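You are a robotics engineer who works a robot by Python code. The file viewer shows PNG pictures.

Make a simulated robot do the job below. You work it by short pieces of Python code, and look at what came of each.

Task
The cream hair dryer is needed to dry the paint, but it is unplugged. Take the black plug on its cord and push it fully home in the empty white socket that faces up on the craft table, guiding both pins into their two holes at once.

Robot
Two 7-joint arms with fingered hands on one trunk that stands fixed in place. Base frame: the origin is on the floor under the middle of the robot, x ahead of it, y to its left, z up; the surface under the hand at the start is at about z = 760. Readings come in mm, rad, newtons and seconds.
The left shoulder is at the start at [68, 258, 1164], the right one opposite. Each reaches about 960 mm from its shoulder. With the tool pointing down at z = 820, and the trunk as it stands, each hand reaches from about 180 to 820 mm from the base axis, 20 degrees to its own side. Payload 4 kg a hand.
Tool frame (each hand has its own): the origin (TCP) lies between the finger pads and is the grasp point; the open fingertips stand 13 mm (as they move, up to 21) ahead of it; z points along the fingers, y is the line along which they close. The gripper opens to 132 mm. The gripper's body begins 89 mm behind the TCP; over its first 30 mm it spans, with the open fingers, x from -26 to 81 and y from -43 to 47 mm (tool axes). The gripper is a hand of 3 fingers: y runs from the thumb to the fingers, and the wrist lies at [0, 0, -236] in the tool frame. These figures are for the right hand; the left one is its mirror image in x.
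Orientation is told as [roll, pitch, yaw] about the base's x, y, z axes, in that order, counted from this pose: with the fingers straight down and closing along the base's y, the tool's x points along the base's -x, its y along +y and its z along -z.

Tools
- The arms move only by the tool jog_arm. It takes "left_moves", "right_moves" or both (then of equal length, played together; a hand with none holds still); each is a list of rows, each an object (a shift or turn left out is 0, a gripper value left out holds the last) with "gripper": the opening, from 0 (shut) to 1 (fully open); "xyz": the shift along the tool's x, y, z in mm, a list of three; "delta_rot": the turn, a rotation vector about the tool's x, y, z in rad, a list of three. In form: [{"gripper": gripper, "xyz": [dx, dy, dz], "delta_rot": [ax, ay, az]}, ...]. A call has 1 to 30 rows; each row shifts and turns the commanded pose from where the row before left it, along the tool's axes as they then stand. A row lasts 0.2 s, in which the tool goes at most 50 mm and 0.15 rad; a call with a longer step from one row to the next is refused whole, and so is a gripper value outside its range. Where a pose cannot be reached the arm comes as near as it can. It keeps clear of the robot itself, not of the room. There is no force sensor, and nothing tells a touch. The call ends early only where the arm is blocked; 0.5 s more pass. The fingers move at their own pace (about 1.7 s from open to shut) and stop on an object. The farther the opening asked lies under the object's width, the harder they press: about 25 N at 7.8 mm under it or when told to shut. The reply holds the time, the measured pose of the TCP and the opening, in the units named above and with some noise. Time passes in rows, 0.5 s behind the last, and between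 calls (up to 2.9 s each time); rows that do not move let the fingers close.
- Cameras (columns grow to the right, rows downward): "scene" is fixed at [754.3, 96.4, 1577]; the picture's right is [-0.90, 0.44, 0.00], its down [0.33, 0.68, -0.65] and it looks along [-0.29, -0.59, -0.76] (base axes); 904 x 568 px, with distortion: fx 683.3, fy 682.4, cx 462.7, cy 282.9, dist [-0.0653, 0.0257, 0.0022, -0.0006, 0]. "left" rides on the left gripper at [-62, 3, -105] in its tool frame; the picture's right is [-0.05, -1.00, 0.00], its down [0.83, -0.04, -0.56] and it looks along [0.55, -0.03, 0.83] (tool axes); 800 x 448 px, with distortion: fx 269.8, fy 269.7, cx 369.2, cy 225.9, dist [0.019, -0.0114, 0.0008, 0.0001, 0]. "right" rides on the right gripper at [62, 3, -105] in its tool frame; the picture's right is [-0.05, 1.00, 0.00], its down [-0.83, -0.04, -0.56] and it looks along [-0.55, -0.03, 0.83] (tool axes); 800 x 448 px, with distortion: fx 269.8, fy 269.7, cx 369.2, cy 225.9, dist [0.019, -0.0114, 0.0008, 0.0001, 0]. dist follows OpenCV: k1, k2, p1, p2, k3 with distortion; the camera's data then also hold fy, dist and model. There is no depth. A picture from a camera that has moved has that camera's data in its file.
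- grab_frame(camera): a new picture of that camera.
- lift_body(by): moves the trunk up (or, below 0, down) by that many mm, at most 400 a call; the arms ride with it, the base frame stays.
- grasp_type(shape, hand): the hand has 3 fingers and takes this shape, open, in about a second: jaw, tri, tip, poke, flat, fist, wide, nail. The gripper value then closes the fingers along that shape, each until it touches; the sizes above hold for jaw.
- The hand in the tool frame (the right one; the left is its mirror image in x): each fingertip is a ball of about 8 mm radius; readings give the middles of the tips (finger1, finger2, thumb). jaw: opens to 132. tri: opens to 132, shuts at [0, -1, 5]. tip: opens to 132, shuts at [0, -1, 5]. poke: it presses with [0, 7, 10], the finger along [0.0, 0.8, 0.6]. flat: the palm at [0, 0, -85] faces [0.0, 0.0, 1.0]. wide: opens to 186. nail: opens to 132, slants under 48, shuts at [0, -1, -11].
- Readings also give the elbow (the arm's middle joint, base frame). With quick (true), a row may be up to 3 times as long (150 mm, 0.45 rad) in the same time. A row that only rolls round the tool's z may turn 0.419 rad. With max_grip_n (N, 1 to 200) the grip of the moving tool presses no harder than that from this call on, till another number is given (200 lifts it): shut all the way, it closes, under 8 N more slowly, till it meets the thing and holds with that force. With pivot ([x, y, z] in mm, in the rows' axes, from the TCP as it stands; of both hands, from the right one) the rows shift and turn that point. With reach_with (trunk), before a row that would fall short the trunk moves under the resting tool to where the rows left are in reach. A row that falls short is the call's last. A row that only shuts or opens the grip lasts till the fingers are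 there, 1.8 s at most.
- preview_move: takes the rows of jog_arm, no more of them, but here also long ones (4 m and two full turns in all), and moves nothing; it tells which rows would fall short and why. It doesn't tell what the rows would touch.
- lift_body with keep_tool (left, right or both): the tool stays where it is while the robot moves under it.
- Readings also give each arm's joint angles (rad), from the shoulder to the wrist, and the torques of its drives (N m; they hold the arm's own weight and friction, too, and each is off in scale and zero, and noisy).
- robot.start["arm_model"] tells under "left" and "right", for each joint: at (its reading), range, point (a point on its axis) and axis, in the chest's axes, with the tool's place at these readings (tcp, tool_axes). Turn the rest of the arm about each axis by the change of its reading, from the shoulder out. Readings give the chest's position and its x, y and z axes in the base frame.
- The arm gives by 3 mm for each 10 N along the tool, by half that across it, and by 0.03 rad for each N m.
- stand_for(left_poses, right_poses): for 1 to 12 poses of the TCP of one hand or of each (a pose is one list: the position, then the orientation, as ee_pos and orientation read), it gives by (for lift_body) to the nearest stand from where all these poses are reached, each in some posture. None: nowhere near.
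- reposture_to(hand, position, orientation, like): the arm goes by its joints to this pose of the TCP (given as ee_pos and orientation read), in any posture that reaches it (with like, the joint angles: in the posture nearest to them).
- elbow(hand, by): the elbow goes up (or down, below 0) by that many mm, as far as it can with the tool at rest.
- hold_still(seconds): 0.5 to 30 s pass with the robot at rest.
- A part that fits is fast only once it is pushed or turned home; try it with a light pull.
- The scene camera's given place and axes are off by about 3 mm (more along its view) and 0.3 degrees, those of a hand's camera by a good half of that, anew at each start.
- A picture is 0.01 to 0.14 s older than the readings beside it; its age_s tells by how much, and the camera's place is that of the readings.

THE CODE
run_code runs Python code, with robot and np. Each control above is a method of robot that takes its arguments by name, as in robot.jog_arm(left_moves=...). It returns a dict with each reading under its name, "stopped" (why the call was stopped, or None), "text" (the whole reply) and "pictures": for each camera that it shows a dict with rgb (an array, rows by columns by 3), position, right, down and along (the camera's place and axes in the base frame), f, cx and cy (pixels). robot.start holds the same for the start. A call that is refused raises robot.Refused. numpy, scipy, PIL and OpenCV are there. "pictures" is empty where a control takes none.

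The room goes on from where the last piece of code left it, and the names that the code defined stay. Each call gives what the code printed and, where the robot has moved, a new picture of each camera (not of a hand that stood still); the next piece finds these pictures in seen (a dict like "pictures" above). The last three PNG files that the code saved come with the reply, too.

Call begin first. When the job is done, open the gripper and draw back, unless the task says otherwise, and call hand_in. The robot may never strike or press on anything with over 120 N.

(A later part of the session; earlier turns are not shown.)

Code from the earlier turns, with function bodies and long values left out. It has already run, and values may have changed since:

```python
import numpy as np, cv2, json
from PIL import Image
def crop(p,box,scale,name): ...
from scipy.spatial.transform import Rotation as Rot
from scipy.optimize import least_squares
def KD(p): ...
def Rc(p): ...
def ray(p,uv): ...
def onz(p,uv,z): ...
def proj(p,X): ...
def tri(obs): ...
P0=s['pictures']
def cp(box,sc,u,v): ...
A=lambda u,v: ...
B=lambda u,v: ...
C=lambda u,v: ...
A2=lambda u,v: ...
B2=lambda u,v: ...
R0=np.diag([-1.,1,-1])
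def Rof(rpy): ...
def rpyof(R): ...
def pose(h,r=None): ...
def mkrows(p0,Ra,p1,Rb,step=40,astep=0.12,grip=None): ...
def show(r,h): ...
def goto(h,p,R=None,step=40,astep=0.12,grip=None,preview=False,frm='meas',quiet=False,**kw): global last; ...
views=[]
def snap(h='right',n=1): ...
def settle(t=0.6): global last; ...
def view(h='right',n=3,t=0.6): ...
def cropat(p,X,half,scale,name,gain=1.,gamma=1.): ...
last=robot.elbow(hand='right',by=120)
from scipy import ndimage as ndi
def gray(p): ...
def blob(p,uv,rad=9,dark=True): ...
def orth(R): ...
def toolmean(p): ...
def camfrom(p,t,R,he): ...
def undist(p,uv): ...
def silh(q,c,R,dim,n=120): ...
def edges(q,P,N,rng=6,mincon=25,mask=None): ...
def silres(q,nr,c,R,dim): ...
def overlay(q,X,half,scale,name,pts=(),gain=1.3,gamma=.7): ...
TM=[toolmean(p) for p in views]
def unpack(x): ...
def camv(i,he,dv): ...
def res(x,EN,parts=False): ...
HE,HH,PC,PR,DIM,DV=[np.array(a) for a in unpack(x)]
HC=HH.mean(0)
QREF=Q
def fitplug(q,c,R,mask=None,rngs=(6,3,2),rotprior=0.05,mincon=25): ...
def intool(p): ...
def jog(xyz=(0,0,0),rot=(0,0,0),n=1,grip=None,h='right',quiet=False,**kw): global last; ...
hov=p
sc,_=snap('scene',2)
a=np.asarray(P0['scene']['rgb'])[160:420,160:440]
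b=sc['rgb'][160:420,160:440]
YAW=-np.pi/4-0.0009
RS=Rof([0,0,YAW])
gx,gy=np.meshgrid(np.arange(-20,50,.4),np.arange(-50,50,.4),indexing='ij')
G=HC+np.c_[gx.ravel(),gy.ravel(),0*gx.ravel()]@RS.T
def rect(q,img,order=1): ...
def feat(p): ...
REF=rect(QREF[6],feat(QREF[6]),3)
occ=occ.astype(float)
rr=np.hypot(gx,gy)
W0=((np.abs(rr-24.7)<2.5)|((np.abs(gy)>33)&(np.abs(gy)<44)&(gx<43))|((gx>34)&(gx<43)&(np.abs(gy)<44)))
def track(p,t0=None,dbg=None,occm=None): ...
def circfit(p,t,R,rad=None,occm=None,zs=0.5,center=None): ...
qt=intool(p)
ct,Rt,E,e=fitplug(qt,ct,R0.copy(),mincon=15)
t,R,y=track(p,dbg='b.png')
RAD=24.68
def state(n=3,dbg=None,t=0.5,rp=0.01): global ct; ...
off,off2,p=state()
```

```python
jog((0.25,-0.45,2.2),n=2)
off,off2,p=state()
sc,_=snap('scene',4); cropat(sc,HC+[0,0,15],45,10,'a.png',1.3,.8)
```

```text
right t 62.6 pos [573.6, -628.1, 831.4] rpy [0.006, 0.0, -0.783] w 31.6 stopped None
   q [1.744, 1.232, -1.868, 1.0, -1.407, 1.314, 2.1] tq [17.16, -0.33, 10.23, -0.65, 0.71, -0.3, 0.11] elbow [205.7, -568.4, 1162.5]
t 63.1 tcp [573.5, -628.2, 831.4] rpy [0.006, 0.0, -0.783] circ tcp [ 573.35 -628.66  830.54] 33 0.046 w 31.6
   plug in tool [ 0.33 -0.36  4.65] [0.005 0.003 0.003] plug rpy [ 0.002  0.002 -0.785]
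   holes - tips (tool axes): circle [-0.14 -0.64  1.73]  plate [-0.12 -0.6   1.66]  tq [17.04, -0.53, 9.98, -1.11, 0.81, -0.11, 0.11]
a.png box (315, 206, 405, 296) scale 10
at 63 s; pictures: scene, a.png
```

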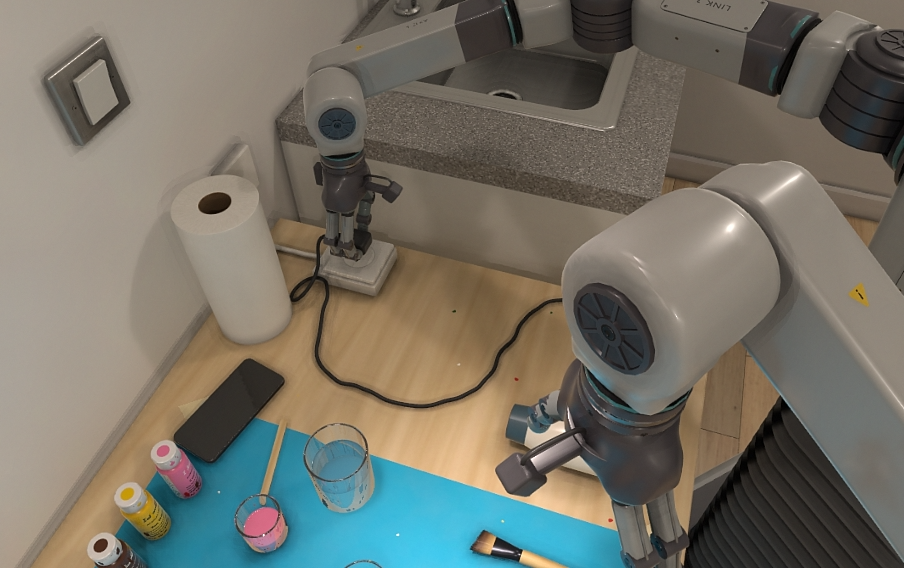

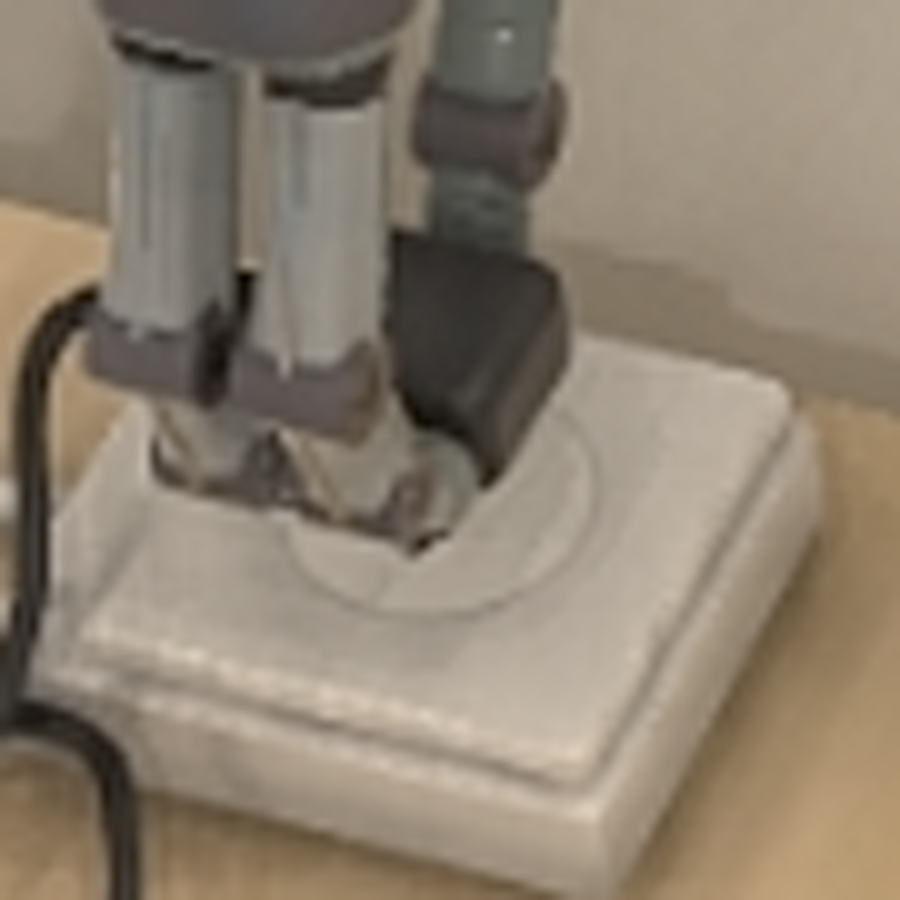

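```python
jog((0.0,-0.6,0.7),n=1)
off,off2,p=state()
if np.hypot(*off[:2])<0.7:
    jog((0,0,2),n=2); off,off2,p=state()
    jog((0,0,2),n=2); off,off2,p=state(dbg='a.png')
```

```text
right t 63.6 pos [573.3, -628.4, 829.0] rpy [0.006, 0.0, -0.783] w 31.6 stopped None
   q [1.742, 1.234, -1.868, 1.002, -1.407, 1.312, 2.1] tq [17.01, -0.22, 10.23, -0.94, 0.88, -0.23, 0.03] elbow [207.6, -568.2, 1159.8]
t 64.1 tcp [573.3, -628.3, 828.9] rpy [0.006, 0.0, -0.783] circ tcp [ 572.65 -628.8   829.55] 31 0.044 w 31.6
   plug in tool [ 0.34 -0.38  4.63] [0.004 0.004 0.002] plug rpy [ 0.002  0.002 -0.785]
   holes - tips (tool axes): circle [-0.56 -0.03  0.77]  plate [-0.54  0.03  0.62]  tq [17.31, -0.46, 9.85, -1.13, 0.89, -0.18, 0.08]
right t 64.8 pos [571.7, -628.3, 827.1] rpy [0.006, 0.0, -0.783] w 31.6 stopped None
   q [1.737, 1.234, -1.868, 1.002, -1.403, 1.307, 2.098] tq [16.97, -0.01, 10.04, -0.76, 0.73, -0.25, 0.06] elbow [208.7, -570.7, 1156.1]
t 65.3 tcp [571.6, -628.4, 827.2] rpy [0.006, 0.0, -0.783] circ tcp [ 572.   -629.27  827.34] 29 0.024 w 31.6
   plug in tool [ 0.37 -0.37  4.54] [0.004 0.004 0.002] plug rpy [ 0.002  0.002 -0.785]
   holes - tips (tool axes): circle [-0.71  0.78 -1.35]  plate [-0.66  0.8  -1.61]  tq [17.19, -0.36, 10.18, -1.13, 0.79, -0.2, 0.03]
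right t 65.9 pos [571.6, -629.8, 825.3] rpy [0.006, 0.0, -0.783] w 31.6 stopped None
   q [1.733, 1.23, -1.868, 0.997, -1.401, 1.306, 2.098] tq [16.83, -1.27, 10.09, -1.41, 0.91, -0.26, 0.07] elbow [208.2, -566.4, 1154.8]
t 66.4 tcp [571.7, -629.7, 825.3] rpy [0.006, 0.0, -0.783] circ tcp [ 572.86 -629.19  825.52] 29 0.035 w 31.6
   plug in tool [ 0.36 -0.38  4.56] [0.004 0.004 0.002] plug rpy [ 0.002  0.003 -0.785]
   holes - tips (tool axes): circle [-0.17  0.13 -3.2 ]  plate [-0.28  0.12 -2.83]  tq [17.69, -0.49, 9.95, -1.01, 0.81, -0.19, 0.02]
a.png box (277, 116, 457, 296) scale 5
at 66 s; pictures: scene, right, a.png
```

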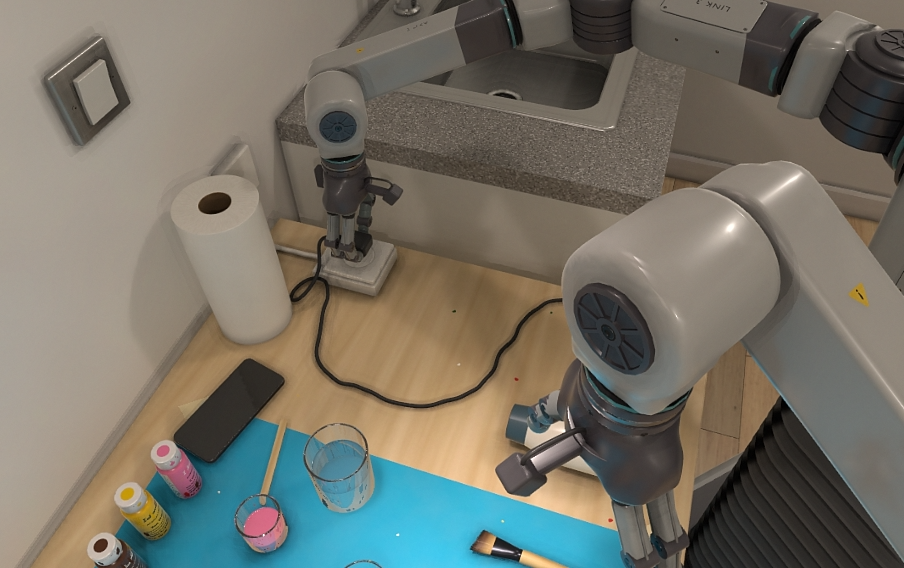

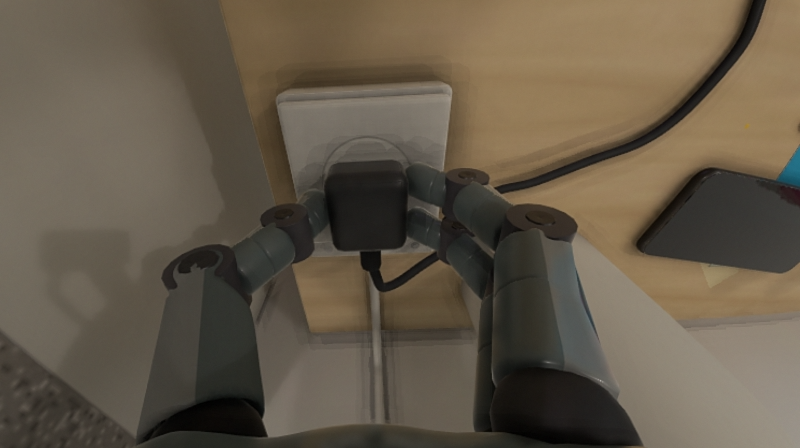

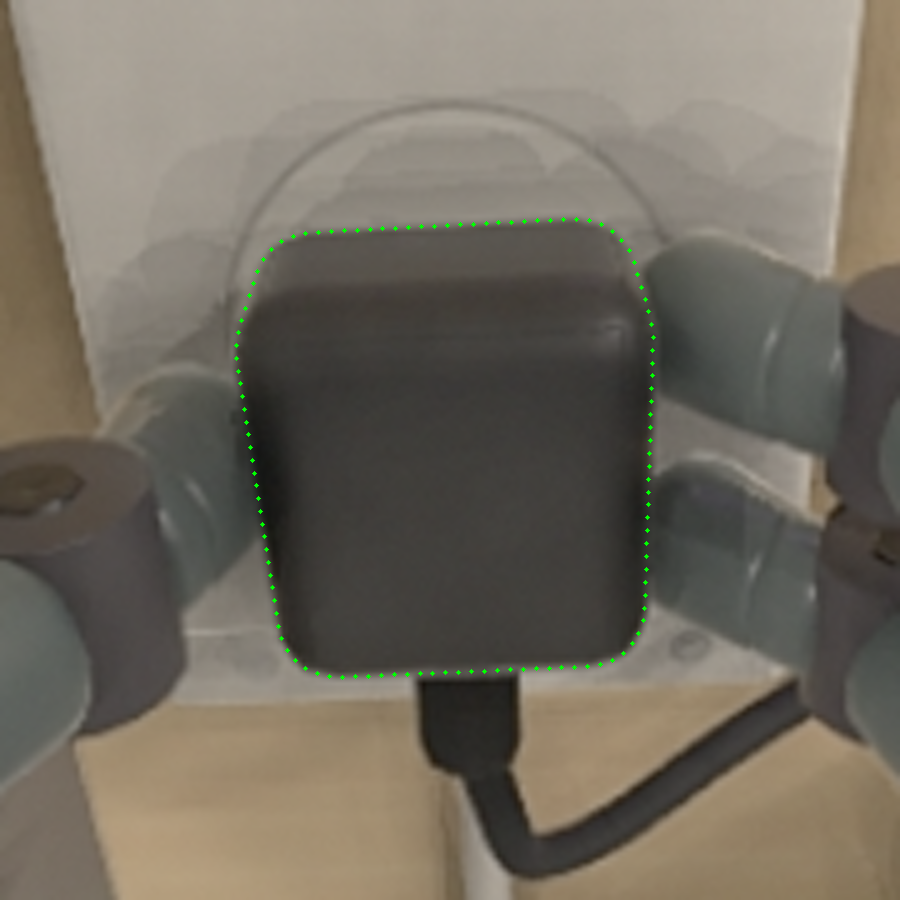

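```python
for i in range(4):
    d0=off2[2]
    jog((0,0,2.5),n=2,quiet=True); off,off2,p=state()
    if d0-off2[2]<1.0 or abs(ct[2]-4.6)>1.2: print('resistance');break
overlay(intool(p),ct,90,5,'a.png');
```

```text
t 67.6 tcp [572.3, -629.9, 824.1] rpy [0.006, 0.0, -0.783] circ tcp [ 572.66 -629.39  824.35] 29 0.038 w 31.6
   plug in tool [ 0.35 -0.37  4.58] [0.002 0.004 0.003] plug rpy [ 0.004  0.004 -0.786]
   holes - tips (tool axes): circle [-0.2   0.36 -4.38]  plate [-0.22  0.34 -4.46]  tq [16.69, -0.46, 9.42, -1.95, 0.54, -0.13, 0.04]
t 68.8 tcp [572.1, -630.4, 823.3] rpy [0.004, -0.002, -0.781] circ tcp [ 572.81 -629.46  823.14] 27 0.041 w 31.6
   plug in tool [ 0.34 -0.4   4.42] [0.002 0.004 0.004] plug rpy [ 0.003  0.003 -0.786]
   holes - tips (tool axes): circle [-0.    0.35 -5.44]  plate [ 0.04  0.34 -5.73]  tq [14.6, -0.58, 8.29, -1.76, 0.47, -0.24, -0.03]
t 70.1 tcp [572.9, -628.8, 821.0] rpy [0.006, -0.001, -0.784] circ tcp [ 572.81 -629.46  821.8 ] 27 0.045 w 31.9
   plug in tool [ 0.32 -0.31  4.26] [0.004 0.004 0.004] plug rpy [ 0.002  0.002 -0.788]
   holes - tips (tool axes): circle [ 0.03  0.3  -6.62]  plate [ 0.05  0.24 -6.62]  tq [14.14, -0.43, 7.42, -1.1, 0.32, -0.37, -0.01]
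resistance
a.png box (277, 116, 457, 296) scale 5
at 70 s; pictures: scene, right, a.png
```

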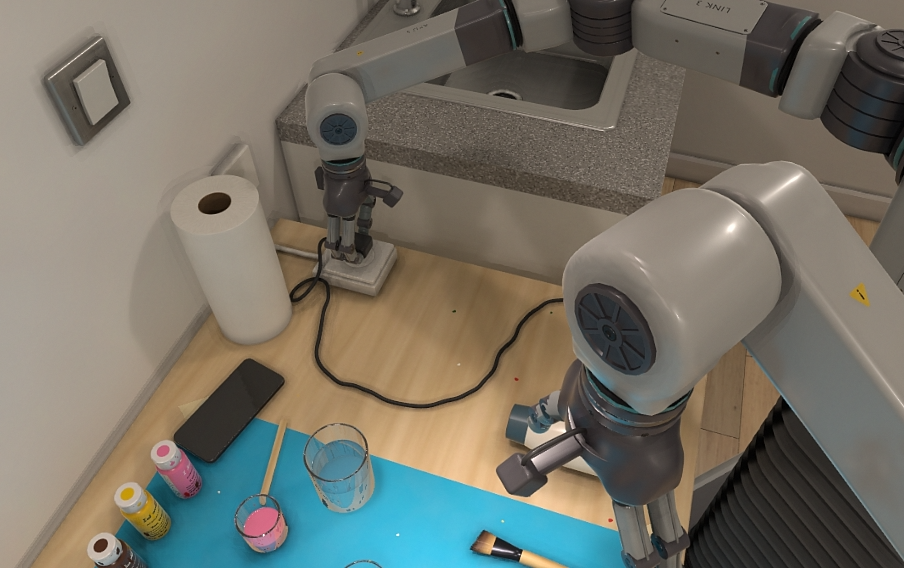

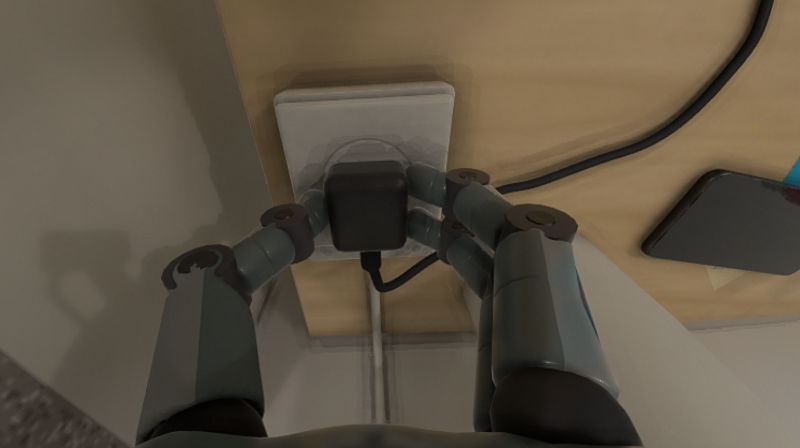

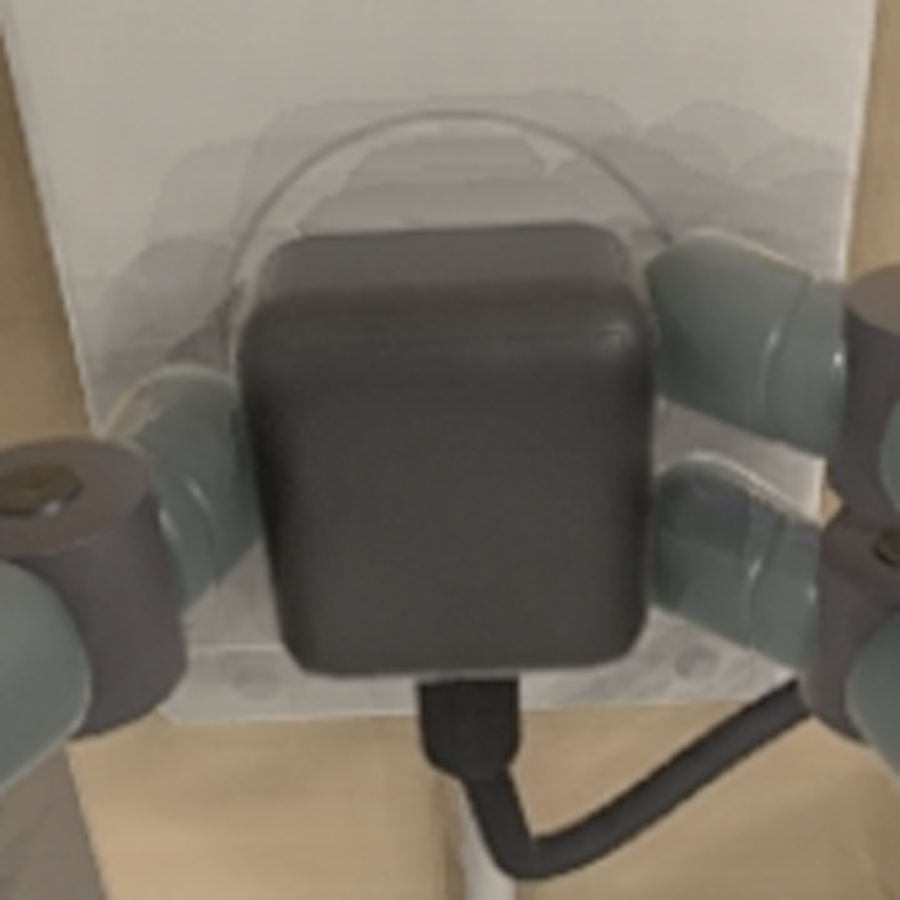

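```python
jog(grip=0.0,n=2,max_grip_n=35,quiet=True)
off,off2,p=state()
for i in range(5):
    d0=off[2]
    jog((0,0,2.5),n=2,quiet=True); off,off2,p=state()
    if last['right_joint torques'][0]<4 or abs(ct[2]-4.6)>2 or off[2]<-18.5: print('stop');break
overlay(intool(p),ct,90,5,'a.png');print(last['right_fingertips'])
```

```text
t 71.2 tcp [572.8, -628.8, 820.9] rpy [0.006, -0.001, -0.784] circ tcp [ 572.76 -629.42  821.77] 27 0.042 w 31.5
   plug in tool [0.36 0.04 4.19] [0.009 0.003 0.003] plug rpy [-0.002  0.002 -0.787]
   holes - tips (tool axes): circle [-0.06  0.1  -6.58]  plate [-0.03  0.06 -6.63]  tq [14.86, 0.08, 8.13, -1.27, 0.3, -0.31, 0.06]
t 72.6 tcp [571.7, -627.8, 818.8] rpy [0.003, -0.003, -0.784] circ tcp [ 572.62 -628.84  818.59] 21 0.063 w 31.4
   plug in tool [0.4  0.08 4.15] [0.009 0.003 0.002] plug rpy [-0.005  0.    -0.785]
   holes - tips (tool axes): circle [-0.57 -0.17 -9.72]  plate [-0.36 -0.01 -9.86]  tq [15.38, 0.11, 8.46, -0.74, 0.47, -0.28, 0.0]
t 73.6 tcp [573.1, -628.8, 816.8] rpy [0.003, -0.003, -0.784] circ tcp [ 572.85 -628.89  817.05] 21 0.043 w 31.4
   plug in tool [0.39 0.07 4.24] [0.009 0.003 0.002] plug rpy [-0.005  0.001 -0.786]
   holes - tips (tool axes): circle [ -0.4   -0.27 -11.35]  plate [ -0.12  -0.16 -11.7 ]  tq [14.95, -0.83, 8.44, -1.1, 0.45, -0.52, 0.03]
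t 74.7 tcp [573.7, -629.5, 815.4] rpy [0.006, -0.003, -0.783] circ tcp [ 573.15 -629.49  815.75] 21 0.043 w 31.4
   plug in tool [0.39 0.11 4.3 ] [0.008 0.004 0.001] plug rpy [-0.002  0.001 -0.785]
   holes - tips (tool axes): circle [  0.25  -0.17 -12.71]  plate [  0.32  -0.12 -12.4 ]  tq [14.34, -0.12, 7.24, -1.84, 0.1, -0.76, 0.03]
t 75.8 tcp [573.5, -628.9, 814.8] rpy [0.005, -0.003, -0.783] circ tcp [ 573.08 -629.11  814.75] 19 0.069 w 31.6
   plug in tool [0.4  0.05 3.87] [0.01  0.004 0.   ] plug rpy [-0.003 -0.    -0.784]
   holes - tips (tool axes): circle [ -0.07  -0.3  -13.28]  plate [  0.03  -0.24 -12.98]  tq [12.64, -0.6, 6.07, -0.59, 0.27, -0.66, 0.06]
t 76.9 tcp [573.7, -628.7, 814.3] rpy [0.005, -0.003, -0.783] circ tcp [ 573.25 -629.02  814.09] 19 0.044 w 31.3
   plug in tool [0.36 0.06 3.8 ] [0.013 0.001 0.001] plug rpy [-0.008 -0.002 -0.785]
   holes - tips (tool axes): circle [  0.1   -0.34 -13.87]  plate [  0.17  -0.28 -13.53]  tq [12.28, -0.99, 5.7, -0.2, 0.34, -0.79, 0.02]
a.png box (278, 117, 458, 297) scale 5
[[12.8, 23.1, 5.1], [-12.3, 23.6, 4.4], [0.3, -23.8, 2.7]]
at 77 s; pictures: scene, right, a.png
```

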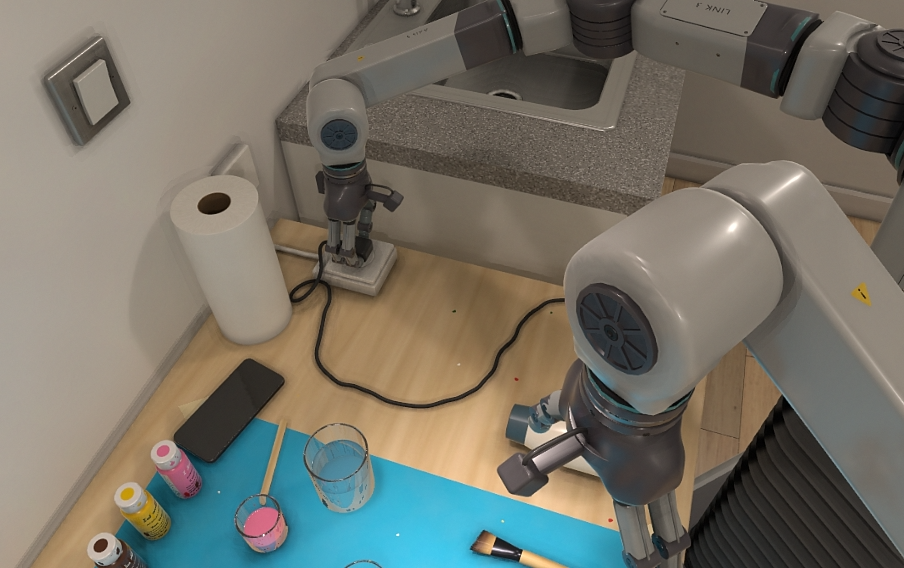

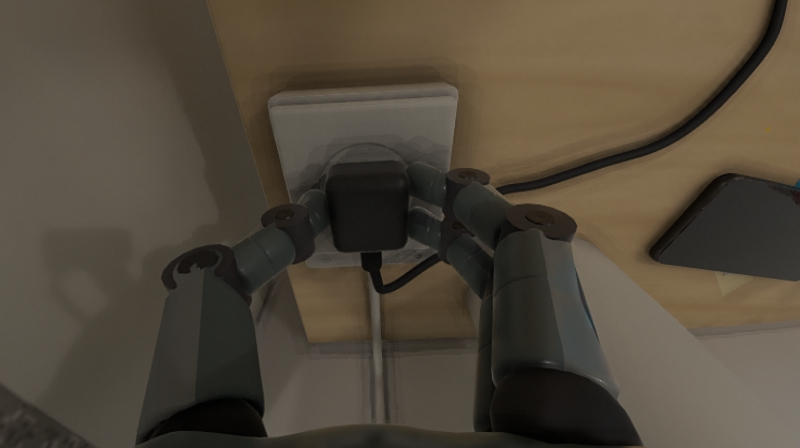

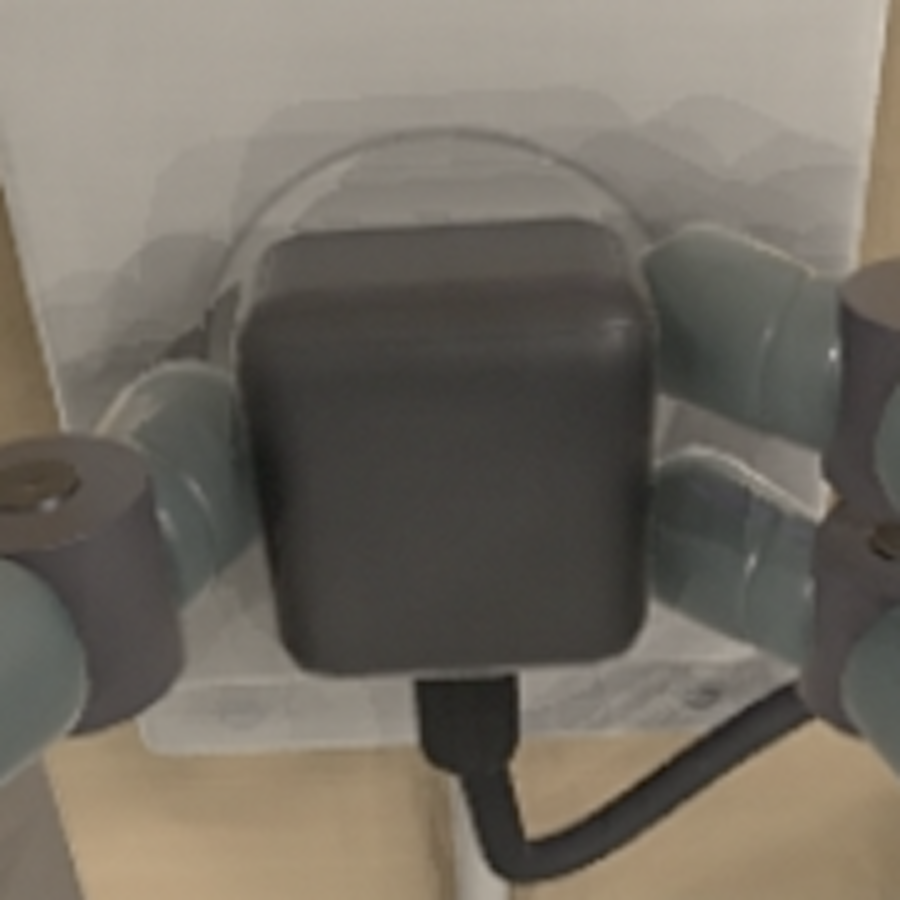

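```python
for i in range(6):
    d0=off[2]
    jog((0,0,2.5),n=2,quiet=True); off,off2,p=state()
    if last['right_joint torques'][0]<0 or abs(ct[2]-4.6)>2.5 or off[2]<-18.7: print('stop');break
overlay(intool(p),ct,90,5,'a.png');print(last['right_fingertips'])
```

```text
t 77.8 tcp [574.1, -629.1, 813.5] rpy [0.007, -0.006, -0.784] circ tcp [ 573.11 -629.15  813.39] 19 0.076 w 31.4
   plug in tool [0.37 0.13 3.61] [ 0.011  0.002 -0.   ] plug rpy [-0.004 -0.003 -0.785]
   holes - tips (tool axes): circle [  0.07  -0.32 -14.38]  plate [  0.16  -0.36 -13.97]  tq [10.04, -1.26, 4.62, -0.4, -0.01, -0.75, 0.06]
t 79.1 tcp [573.0, -629.3, 813.5] rpy [0.009, -0.004, -0.785] circ tcp [ 573.02 -629.11  813.09] 17 0.041 w 31.9
   plug in tool [0.37 0.11 3.4 ] [0.012 0.003 0.   ] plug rpy [-0.003 -0.001 -0.786]
   holes - tips (tool axes): circle [ -0.05  -0.25 -14.47]  plate [  0.18  -0.34 -14.53]  tq [8.63, -1.65, 3.23, 0.22, -0.11, -0.8, 0.05]
Traceback (most recent call last):
  File "code28", line 4, in <module>
    jog((0,0,2.5),n=2,quiet=True); off,off2,p=state()
                                              ~~~~~^^
  File "code23", line 8, in state
    t1,y,npt,er=circfit(p,t0,R,RAD)
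                ~~~~~~~^^^^^^^^^^^^
  File "code22", line 15, in circfit
    nr=undist(q,pts)
  File "code13", line 18, in undist
    K,D=KD(p); n=cv2.undistortPointsIter(np.asarray(uv,float).reshape(-1,1,2),K,D,None,None,(3,100,1e-10))[:,0] if hasattr(cv2,'undistortPointsIter') else cv2.undistortPoints(np.asarray(uv,float).reshape(-1,1,2),K,D)[:,0]
                 ~~~~~~~~~~~~~~~~~~~~~~~^^^^^^^^^^^^^^^^^^^^^^^^^^^^^^^^^^^^^^^^^^^^^^^^^^^^^^^^^^^^^^^^^^
cv2.error: OpenCV(4.12.0) /io/opencv/modules/calib3d/src/undistort.dispatch.cpp:347: error: (-215:Assertion failed) CV_IS_MAT(_src) && CV_IS_MAT(_dst) && (_src->rows == 1 || _src->cols == 1) && (_dst->rows == 1 || _dst->cols == 1) && _src->cols + _src->rows - 1 == _dst->rows + _dst->cols - 1 && (CV_MAT_TYPE(_src->type) == CV_32FC2 || CV_MAT_TYPE(_src->type) == CV_64FC2) && (CV_MAT_TYPE(_dst->type) == CV_32FC2 || CV_MAT_TYPE(_dst->type) == CV_64FC2) in function 'cvUndistortPointsInternal'
at 80 s; pictures: scene, right
```

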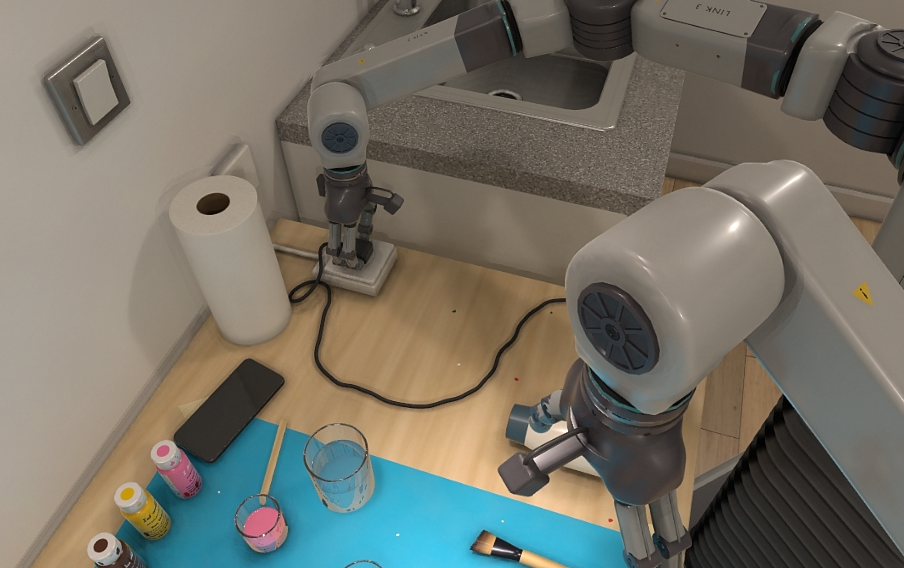

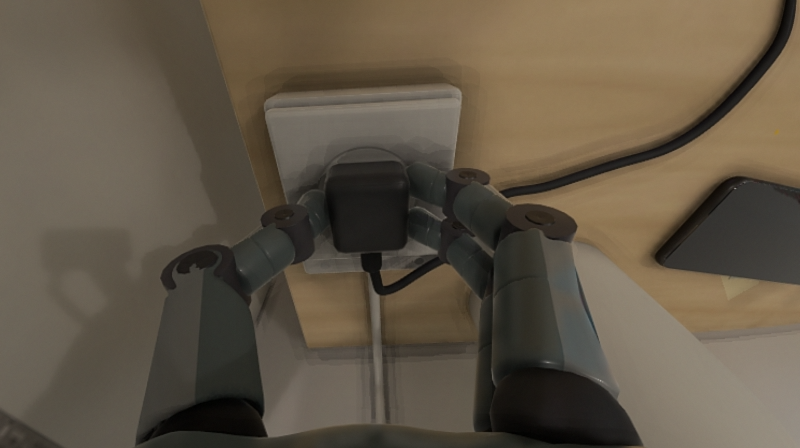

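```python
def state2(n=3,t=0.5):
    global ct
    p=view(n=n,t=t);qt=intool(p)
    ct,Rt,E,e=fitplug(qt,ct,R0.copy(),mincon=15,rotprior=0.01)
    t0,R=toolmean(p);t2,_,y2=track(p)
    c0=t0+R@ct;c2=t2+R@ct
    print('t',last['time_s'],'tcp',last['right_ee_pos'],last['right_orientation'],'plug in tool',ct.round(2),'tq',last['right_joint torques'])
    print('   plug centre',c0.round(2),c2.round(2),'gap under body',round(c0[2]-DIM[2]-HC[2],2),round(c2[2]-DIM[2]-HC[2],2),last['right_fingertips'])
    return p
p=state2()
overlay(intool(p),ct,90,5,'a.png');
sc,_=snap('scene',4); cropat(sc,HC+[0,0,15],45,10,'b.png',1.3,.8)
```

```text
t 80.7 tcp [572.7, -629.1, 808.1] [0.009, -0.006, -0.783] plug in tool [0.32 0.03 3.52] tq [9.54, -0.91, 3.52, 0.06, -0.08, -0.61, 0.06]
   plug centre [ 572.8  -629.26  804.81] [ 573.03 -628.99  805.43] gap under body -0.4 0.22 [[12.8, 23.1, 5.1], [-12.3, 23.6, 4.4], [0.0, -24.1, 3.7]]
a.png box (278, 117, 458, 297) scale 5
b.png box (315, 206, 405, 296) scale 10
at 81 s; pictures: scene, a.png, b.png
```

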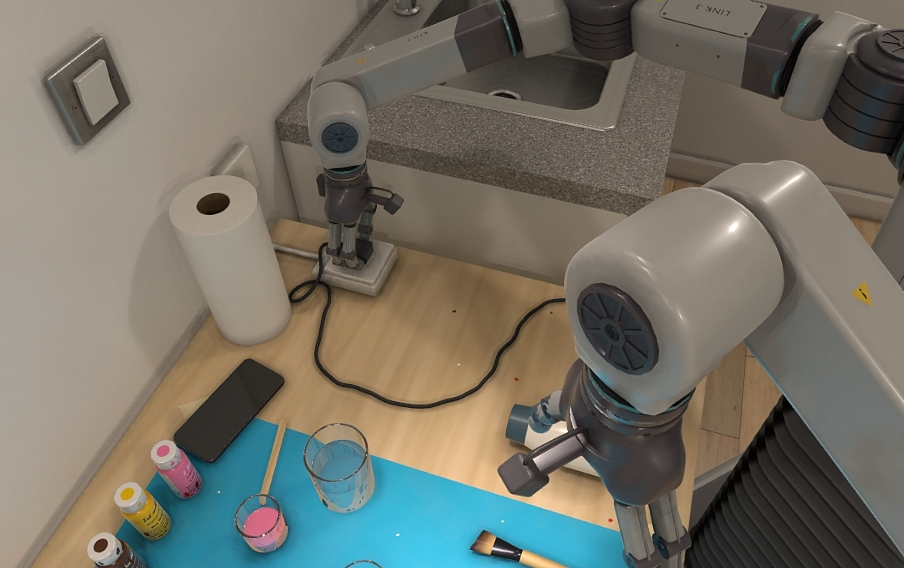

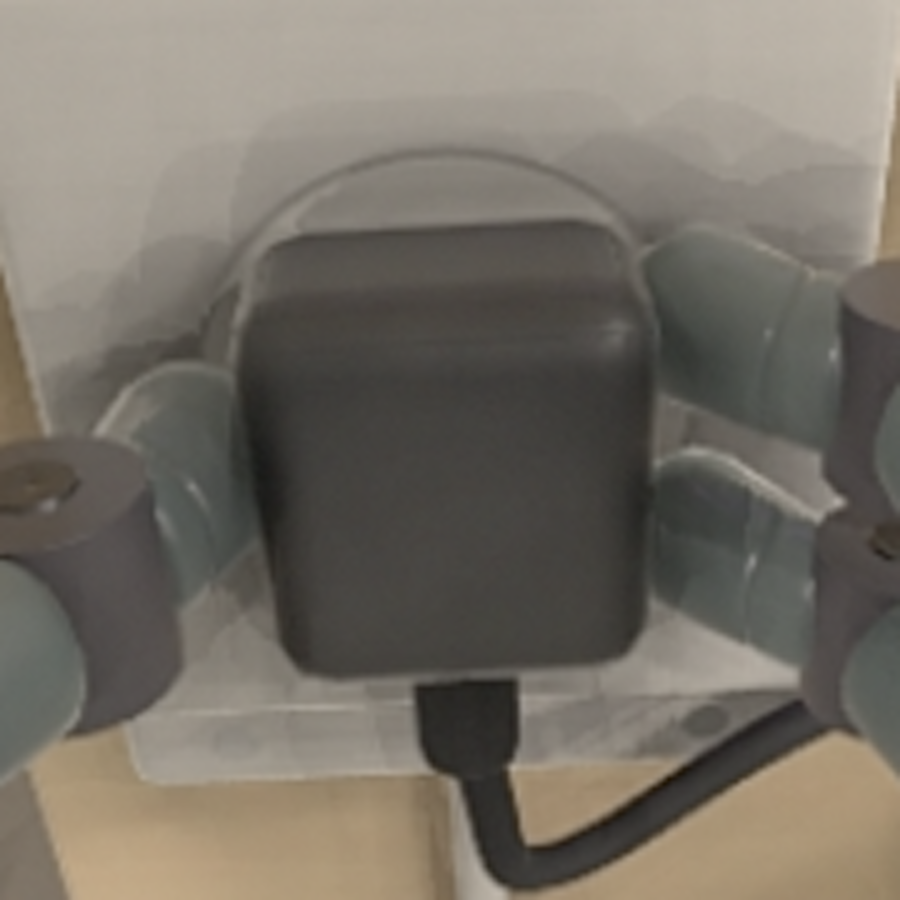

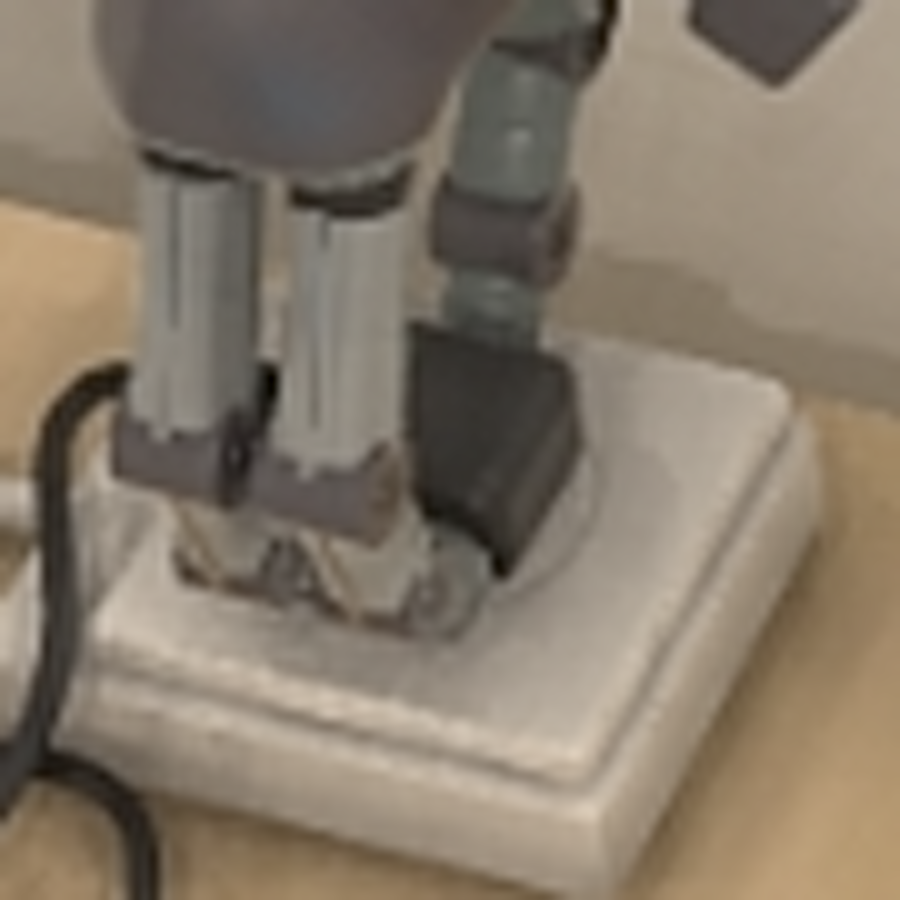

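```python
jog((0,0,2),n=2,quiet=True); p=state2()
jog((0,0,2),n=2,quiet=True); p=state2()
for i in range(6):
    jog((0,0,-2.5),n=2,quiet=True); p=state2()
    if last['right_joint torques'][0]>15.8: break
```

```text
t 81.8 tcp [572.7, -629.1, 807.7] [0.01, -0.006, -0.787] plug in tool [ 0.35 -0.15  3.23] tq [7.98, -1.88, 2.62, 0.16, -0.19, -0.83, 0.08]
   plug centre [ 572.62 -629.38  804.71] [ 572.94 -629.09  805.34] gap under body -0.5 0.13 [[12.8, 23.1, 5.1], [-12.3, 23.6, 4.4], [0.0, -24.1, 3.7]]
t 83.1 tcp [573.9, -629.0, 808.6] [0.01, -0.006, -0.787] plug in tool [ 0.39 -0.47  3.  ] tq [7.48, -1.73, 2.24, 0.89, -0.29, -1.32, 0.01]
   plug centre [ 573.18 -629.64  805.42] [ 572.91 -629.17  805.24] gap under body 0.21 0.03 [[12.8, 23.1, 5.1], [-12.3, 23.6, 4.4], [0.0, -24.1, 3.7]]
t 84.2 tcp [573.9, -629.1, 808.8] [0.008, -0.004, -0.787] plug in tool [ 0.41 -0.44  3.17] tq [8.67, -1.59, 3.75, -0.8, -0.2, -1.46, 0.07]
   plug centre [ 573.2  -629.68  805.45] [ 572.93 -629.15  805.23] gap under body 0.24 0.02 [[12.8, 23.1, 5.1], [-12.3, 23.6, 4.4], [0.0, -24.1, 3.7]]
t 85.3 tcp [573.8, -629.0, 809.1] [0.011, -0.003, -0.782] plug in tool [ 0.33 -0.42  3.42] tq [10.71, 0.11, 4.89, -0.35, 0.07, -0.6, 0.02]
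   plug centre [ 573.15 -629.63  805.46] [ 572.85 -629.19  805.29] gap under body 0.26 0.08 [[12.8, 23.1, 5.1], [-12.3, 23.6, 4.4], [0.0, -24.1, 3.7]]
t 86.4 tcp [572.9, -629.0, 809.6] [0.011, -0.003, -0.782] plug in tool [ 0.25 -0.33  3.77] tq [12.47, 0.19, 6.17, -0.76, 0.18, -0.27, 0.06]
   plug centre [ 572.86 -629.23  805.08] [ 572.91 -629.2   805.16] gap under body -0.12 -0.05 [[12.8, 23.1, 5.1], [-12.3, 23.6, 4.4], [0.0, -24.1, 3.7]]
t 87.5 tcp [572.8, -629.1, 809.9] [0.011, -0.003, -0.782] plug in tool [ 0.25 -0.24  3.96] tq [14.0, 0.96, 7.26, -1.17, 0.21, -0.04, 0.01]
   plug centre [ 572.84 -629.24  805.18] [ 572.85 -629.21  805.23] gap under body -0.03 0.02 [[12.8, 23.1, 5.1], [-12.3, 23.6, 4.4], [0.0, -24.1, 3.7]]
t 88.5 tcp [572.8, -629.0, 810.1] [0.009, -0.001, -0.782] plug in tool [ 0.22 -0.28  4.14] tq [16.03, 0.42, 8.74, -0.65, 0.64, 0.13, 0.06]
   plug centre [ 572.83 -629.17  805.18] [ 572.85 -629.19  805.19] gap under body -0.02 -0.02 [[12.8, 23.1, 5.1], [-12.3, 23.6, 4.4], [0.0, -24.1, 3.7]]
at 89 s; pictures: scene
```

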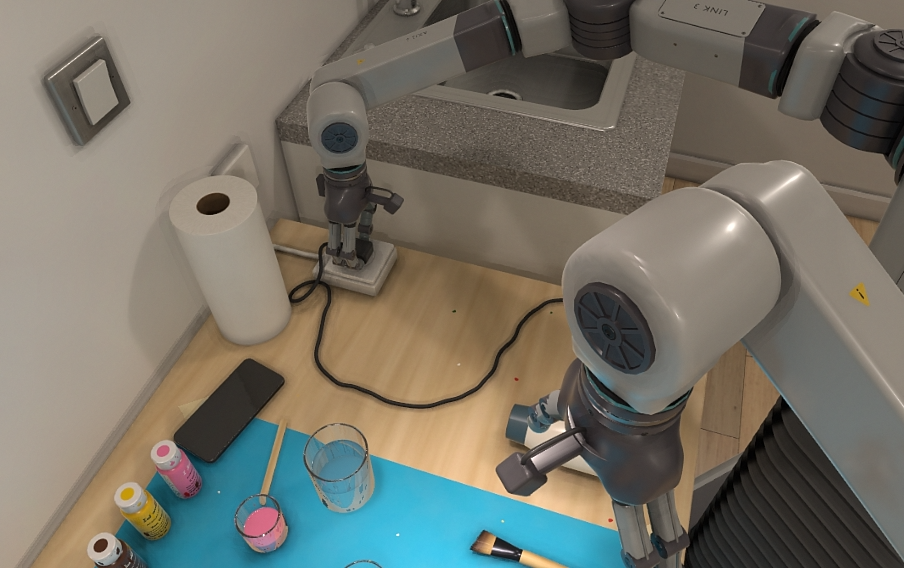

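```python
jog((0,0,-4),n=3,quiet=True); p=state2()
jog((0,0,10),n=5,quiet=True); p=state2()
jog((0,0,-7),n=4,quiet=True); p=state2()
jog(grip=0.45,n=1); settle(0.5); show(last,'right')
p=state2()
```

```text
t 89.7 tcp [573.4, -629.7, 810.1] [0.007, 0.0, -0.781] plug in tool [ 0.17 -0.01  4.76] tq [18.24, 1.56, 11.05, -1.59, 0.84, 0.41, -0.01]
   plug centre [ 572.95 -629.4   804.71] [ 572.88 -629.14  805.2 ] gap under body -0.5 -0.0 [[12.8, 23.1, 5.1], [-12.3, 23.6, 4.4], [0.0, -24.1, 3.7]]
t 91.5 tcp [572.8, -628.0, 809.0] [0.01, -0.003, -0.783] plug in tool [ 0.26 -0.11  3.65] tq [11.15, -1.28, 4.69, -0.54, 0.1, -0.29, 0.03]
   plug centre [ 572.9  -628.59  805.52] [ 572.9  -629.15  805.2 ] gap under body 0.31 -0.01 [[12.8, 23.1, 5.1], [-12.3, 23.6, 4.4], [0.0, -24.1, 3.7]]
t 92.9 tcp [571.5, -628.6, 808.4] [0.008, -0.002, -0.782] plug in tool [0.19 0.03 4.42] tq [17.15, 1.09, 8.77, -1.1, 0.46, 0.29, 0.12]
   plug centre [ 571.95 -628.05  804.22] [ 572.9  -629.11  805.21] gap under body -0.98 0.01 [[12.8, 23.1, 5.1], [-12.3, 23.6, 4.4], [0.0, -24.1, 3.7]]
right t 94.5 pos [571.7, -629.1, 807.8] rpy [0.003, -0.001, -0.782] w 60.0 stopped None
   q [1.684, 1.218, -1.852, 0.977, -1.393, 1.274, 2.087] tq [17.32, 0.6, 9.79, -1.48, 0.73, 0.01, 0.03] elbow [214.1, -568.3, 1150.0]
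right t 95.0 pos [571.8, -629.3, 807.9] rpy [0.003, -0.001, -0.782] w 59.3 stopped None
   q [1.684, 1.218, -1.852, 0.977, -1.393, 1.274, 2.087] tq [17.2, 0.75, 9.7, -1.26, 0.76, 0.0, 0.07] elbow [214.1, -568.3, 1150.0]
t 95.5 tcp [571.8, -629.3, 807.8] [0.003, -0.001, -0.782] plug in tool [0.3  0.29 3.32] tq [17.05, 0.38, 9.65, -1.35, 0.77, 0.03, 0.0]
   plug centre [ 572.46 -629.17  804.46] [ 572.88 -629.11  805.35] gap under body -0.75 0.15 [[12.1, 37.9, 5.2], [-12.1, 37.8, 4.7], [-0.4, -37.8, 5.0]]
at 96 s; pictures: scene, right
```

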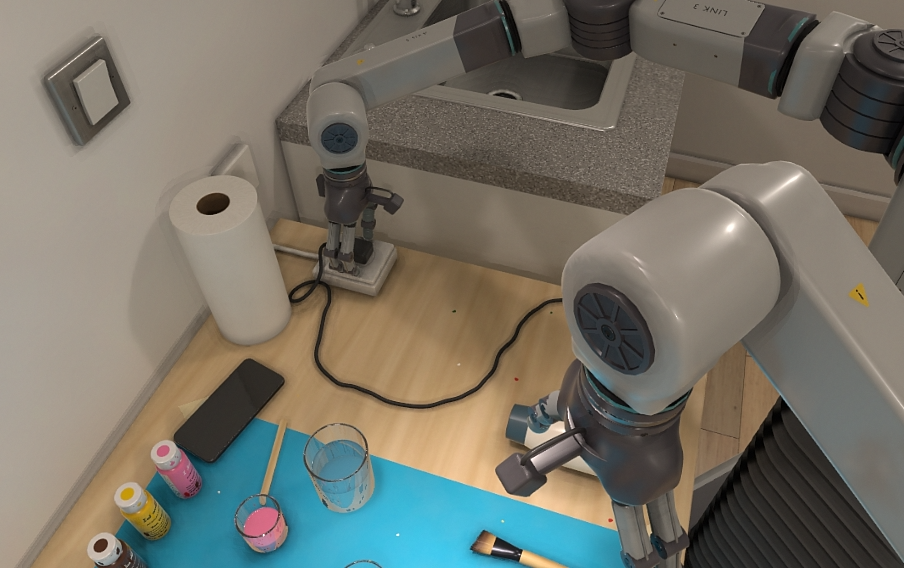

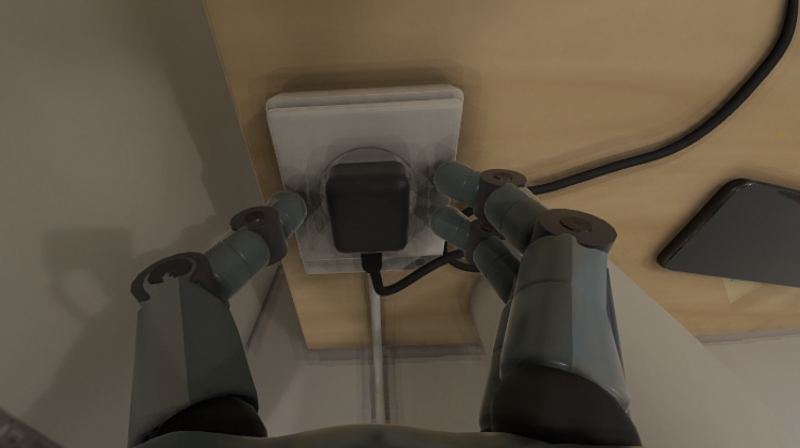

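```python
jog((0,0,-20),n=4); jog((0,0,-45),n=3)
goto('right',[530,-575,870],[0,-0.3,-0.8],step=25,grip=0.7,max_grip_n=200)
goto('right',[525,-575,835],[0,-0.7,-0.85],step=15)
p=view(n=4);show(last,'right')
t,R=toolmean(p)
t1,y,npt,er=circfit(p,t,R,RAD,occ*0); q=camfrom(p,t1,R,HE)
c,Rp,E,e=fitplug(q,HC+[0,0,DIM[2]],Rot.from_euler('z',YAW).as_matrix(),mincon=15,rotprior=0.02)
print(y,npt,er,c.round(2),'gap',c[2]-DIM[2]-HC[2],Rot.from_matrix(Rp).as_euler('xyz'),e)
overlay(q,c,80,6,'a.png',[(silh(q,HC+[0,0,DIM[2]],Rot.from_euler('z',YAW).as_matrix(),DIM)[0],(0,255,0))]);
```

```text
right t 96.8 pos [572.7, -630.2, 828.7] rpy [0.004, -0.001, -0.782] w 59.3 stopped None
   q [1.721, 1.232, -1.84, 0.997, -1.415, 1.316, 2.096] tq [17.21, -0.62, 10.02, -1.36, 0.78, 0.09, 0.05] elbow [210.0, -567.2, 1156.9]
right t 97.9 pos [573.2, -628.8, 873.4] rpy [0.004, -0.001, -0.782] w 59.3 stopped None
   q [1.847, 1.257, -1.883, 1.031, -1.429, 1.396, 2.112] tq [16.83, -2.19, 10.37, -0.7, 0.77, 0.11, 0.03] elbow [199.1, -573.5, 1170.9]
right t 99.0 pos [530.0, -573.7, 870.9] rpy [-0.001, -0.306, -0.796] w 89.9 stopped None
   q [1.909, 1.517, -1.869, 1.637, -1.827, 1.257, 2.545] tq [12.62, -2.98, 11.59, -0.25, 0.56, -0.15, -0.02] elbow [118.2, -596.3, 1165.1]
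right t 103.4 pos [523.6, -576.0, 834.6] rpy [0.003, -0.694, -0.86] w 89.8 stopped None
   q [-0.106, 1.145, 0.272, 1.944, -2.585, 1.358, 2.693] tq [10.82, 14.26, 10.56, 3.7, 0.23, -0.18, 0.09] elbow [62.3, -570.1, 1026.1]
right t 104.0 pos [523.8, -576.0, 834.7] rpy [0.002, -0.69, -0.856] w 89.8 stopped None
   q [-0.103, 1.145, 0.271, 1.944, -2.583, 1.36, 2.691] tq [10.63, 14.07, 10.61, 3.64, 0.21, -0.2, 0.06] elbow [61.2, -573.5, 1026.0]
[ 6.10317994e-01 -3.33071651e-01 -4.27590543e-01  1.74113479e-06] 79 0.085582907738234 [ 572.72 -629.03  805.22] gap 0.014782702255274671 [ 0.00249686  0.00201821 -0.78602928] 0.07616812624868541
a.png box (293, 126, 453, 286) scale 6
at 104 s; pictures: scene, right, a.png
```

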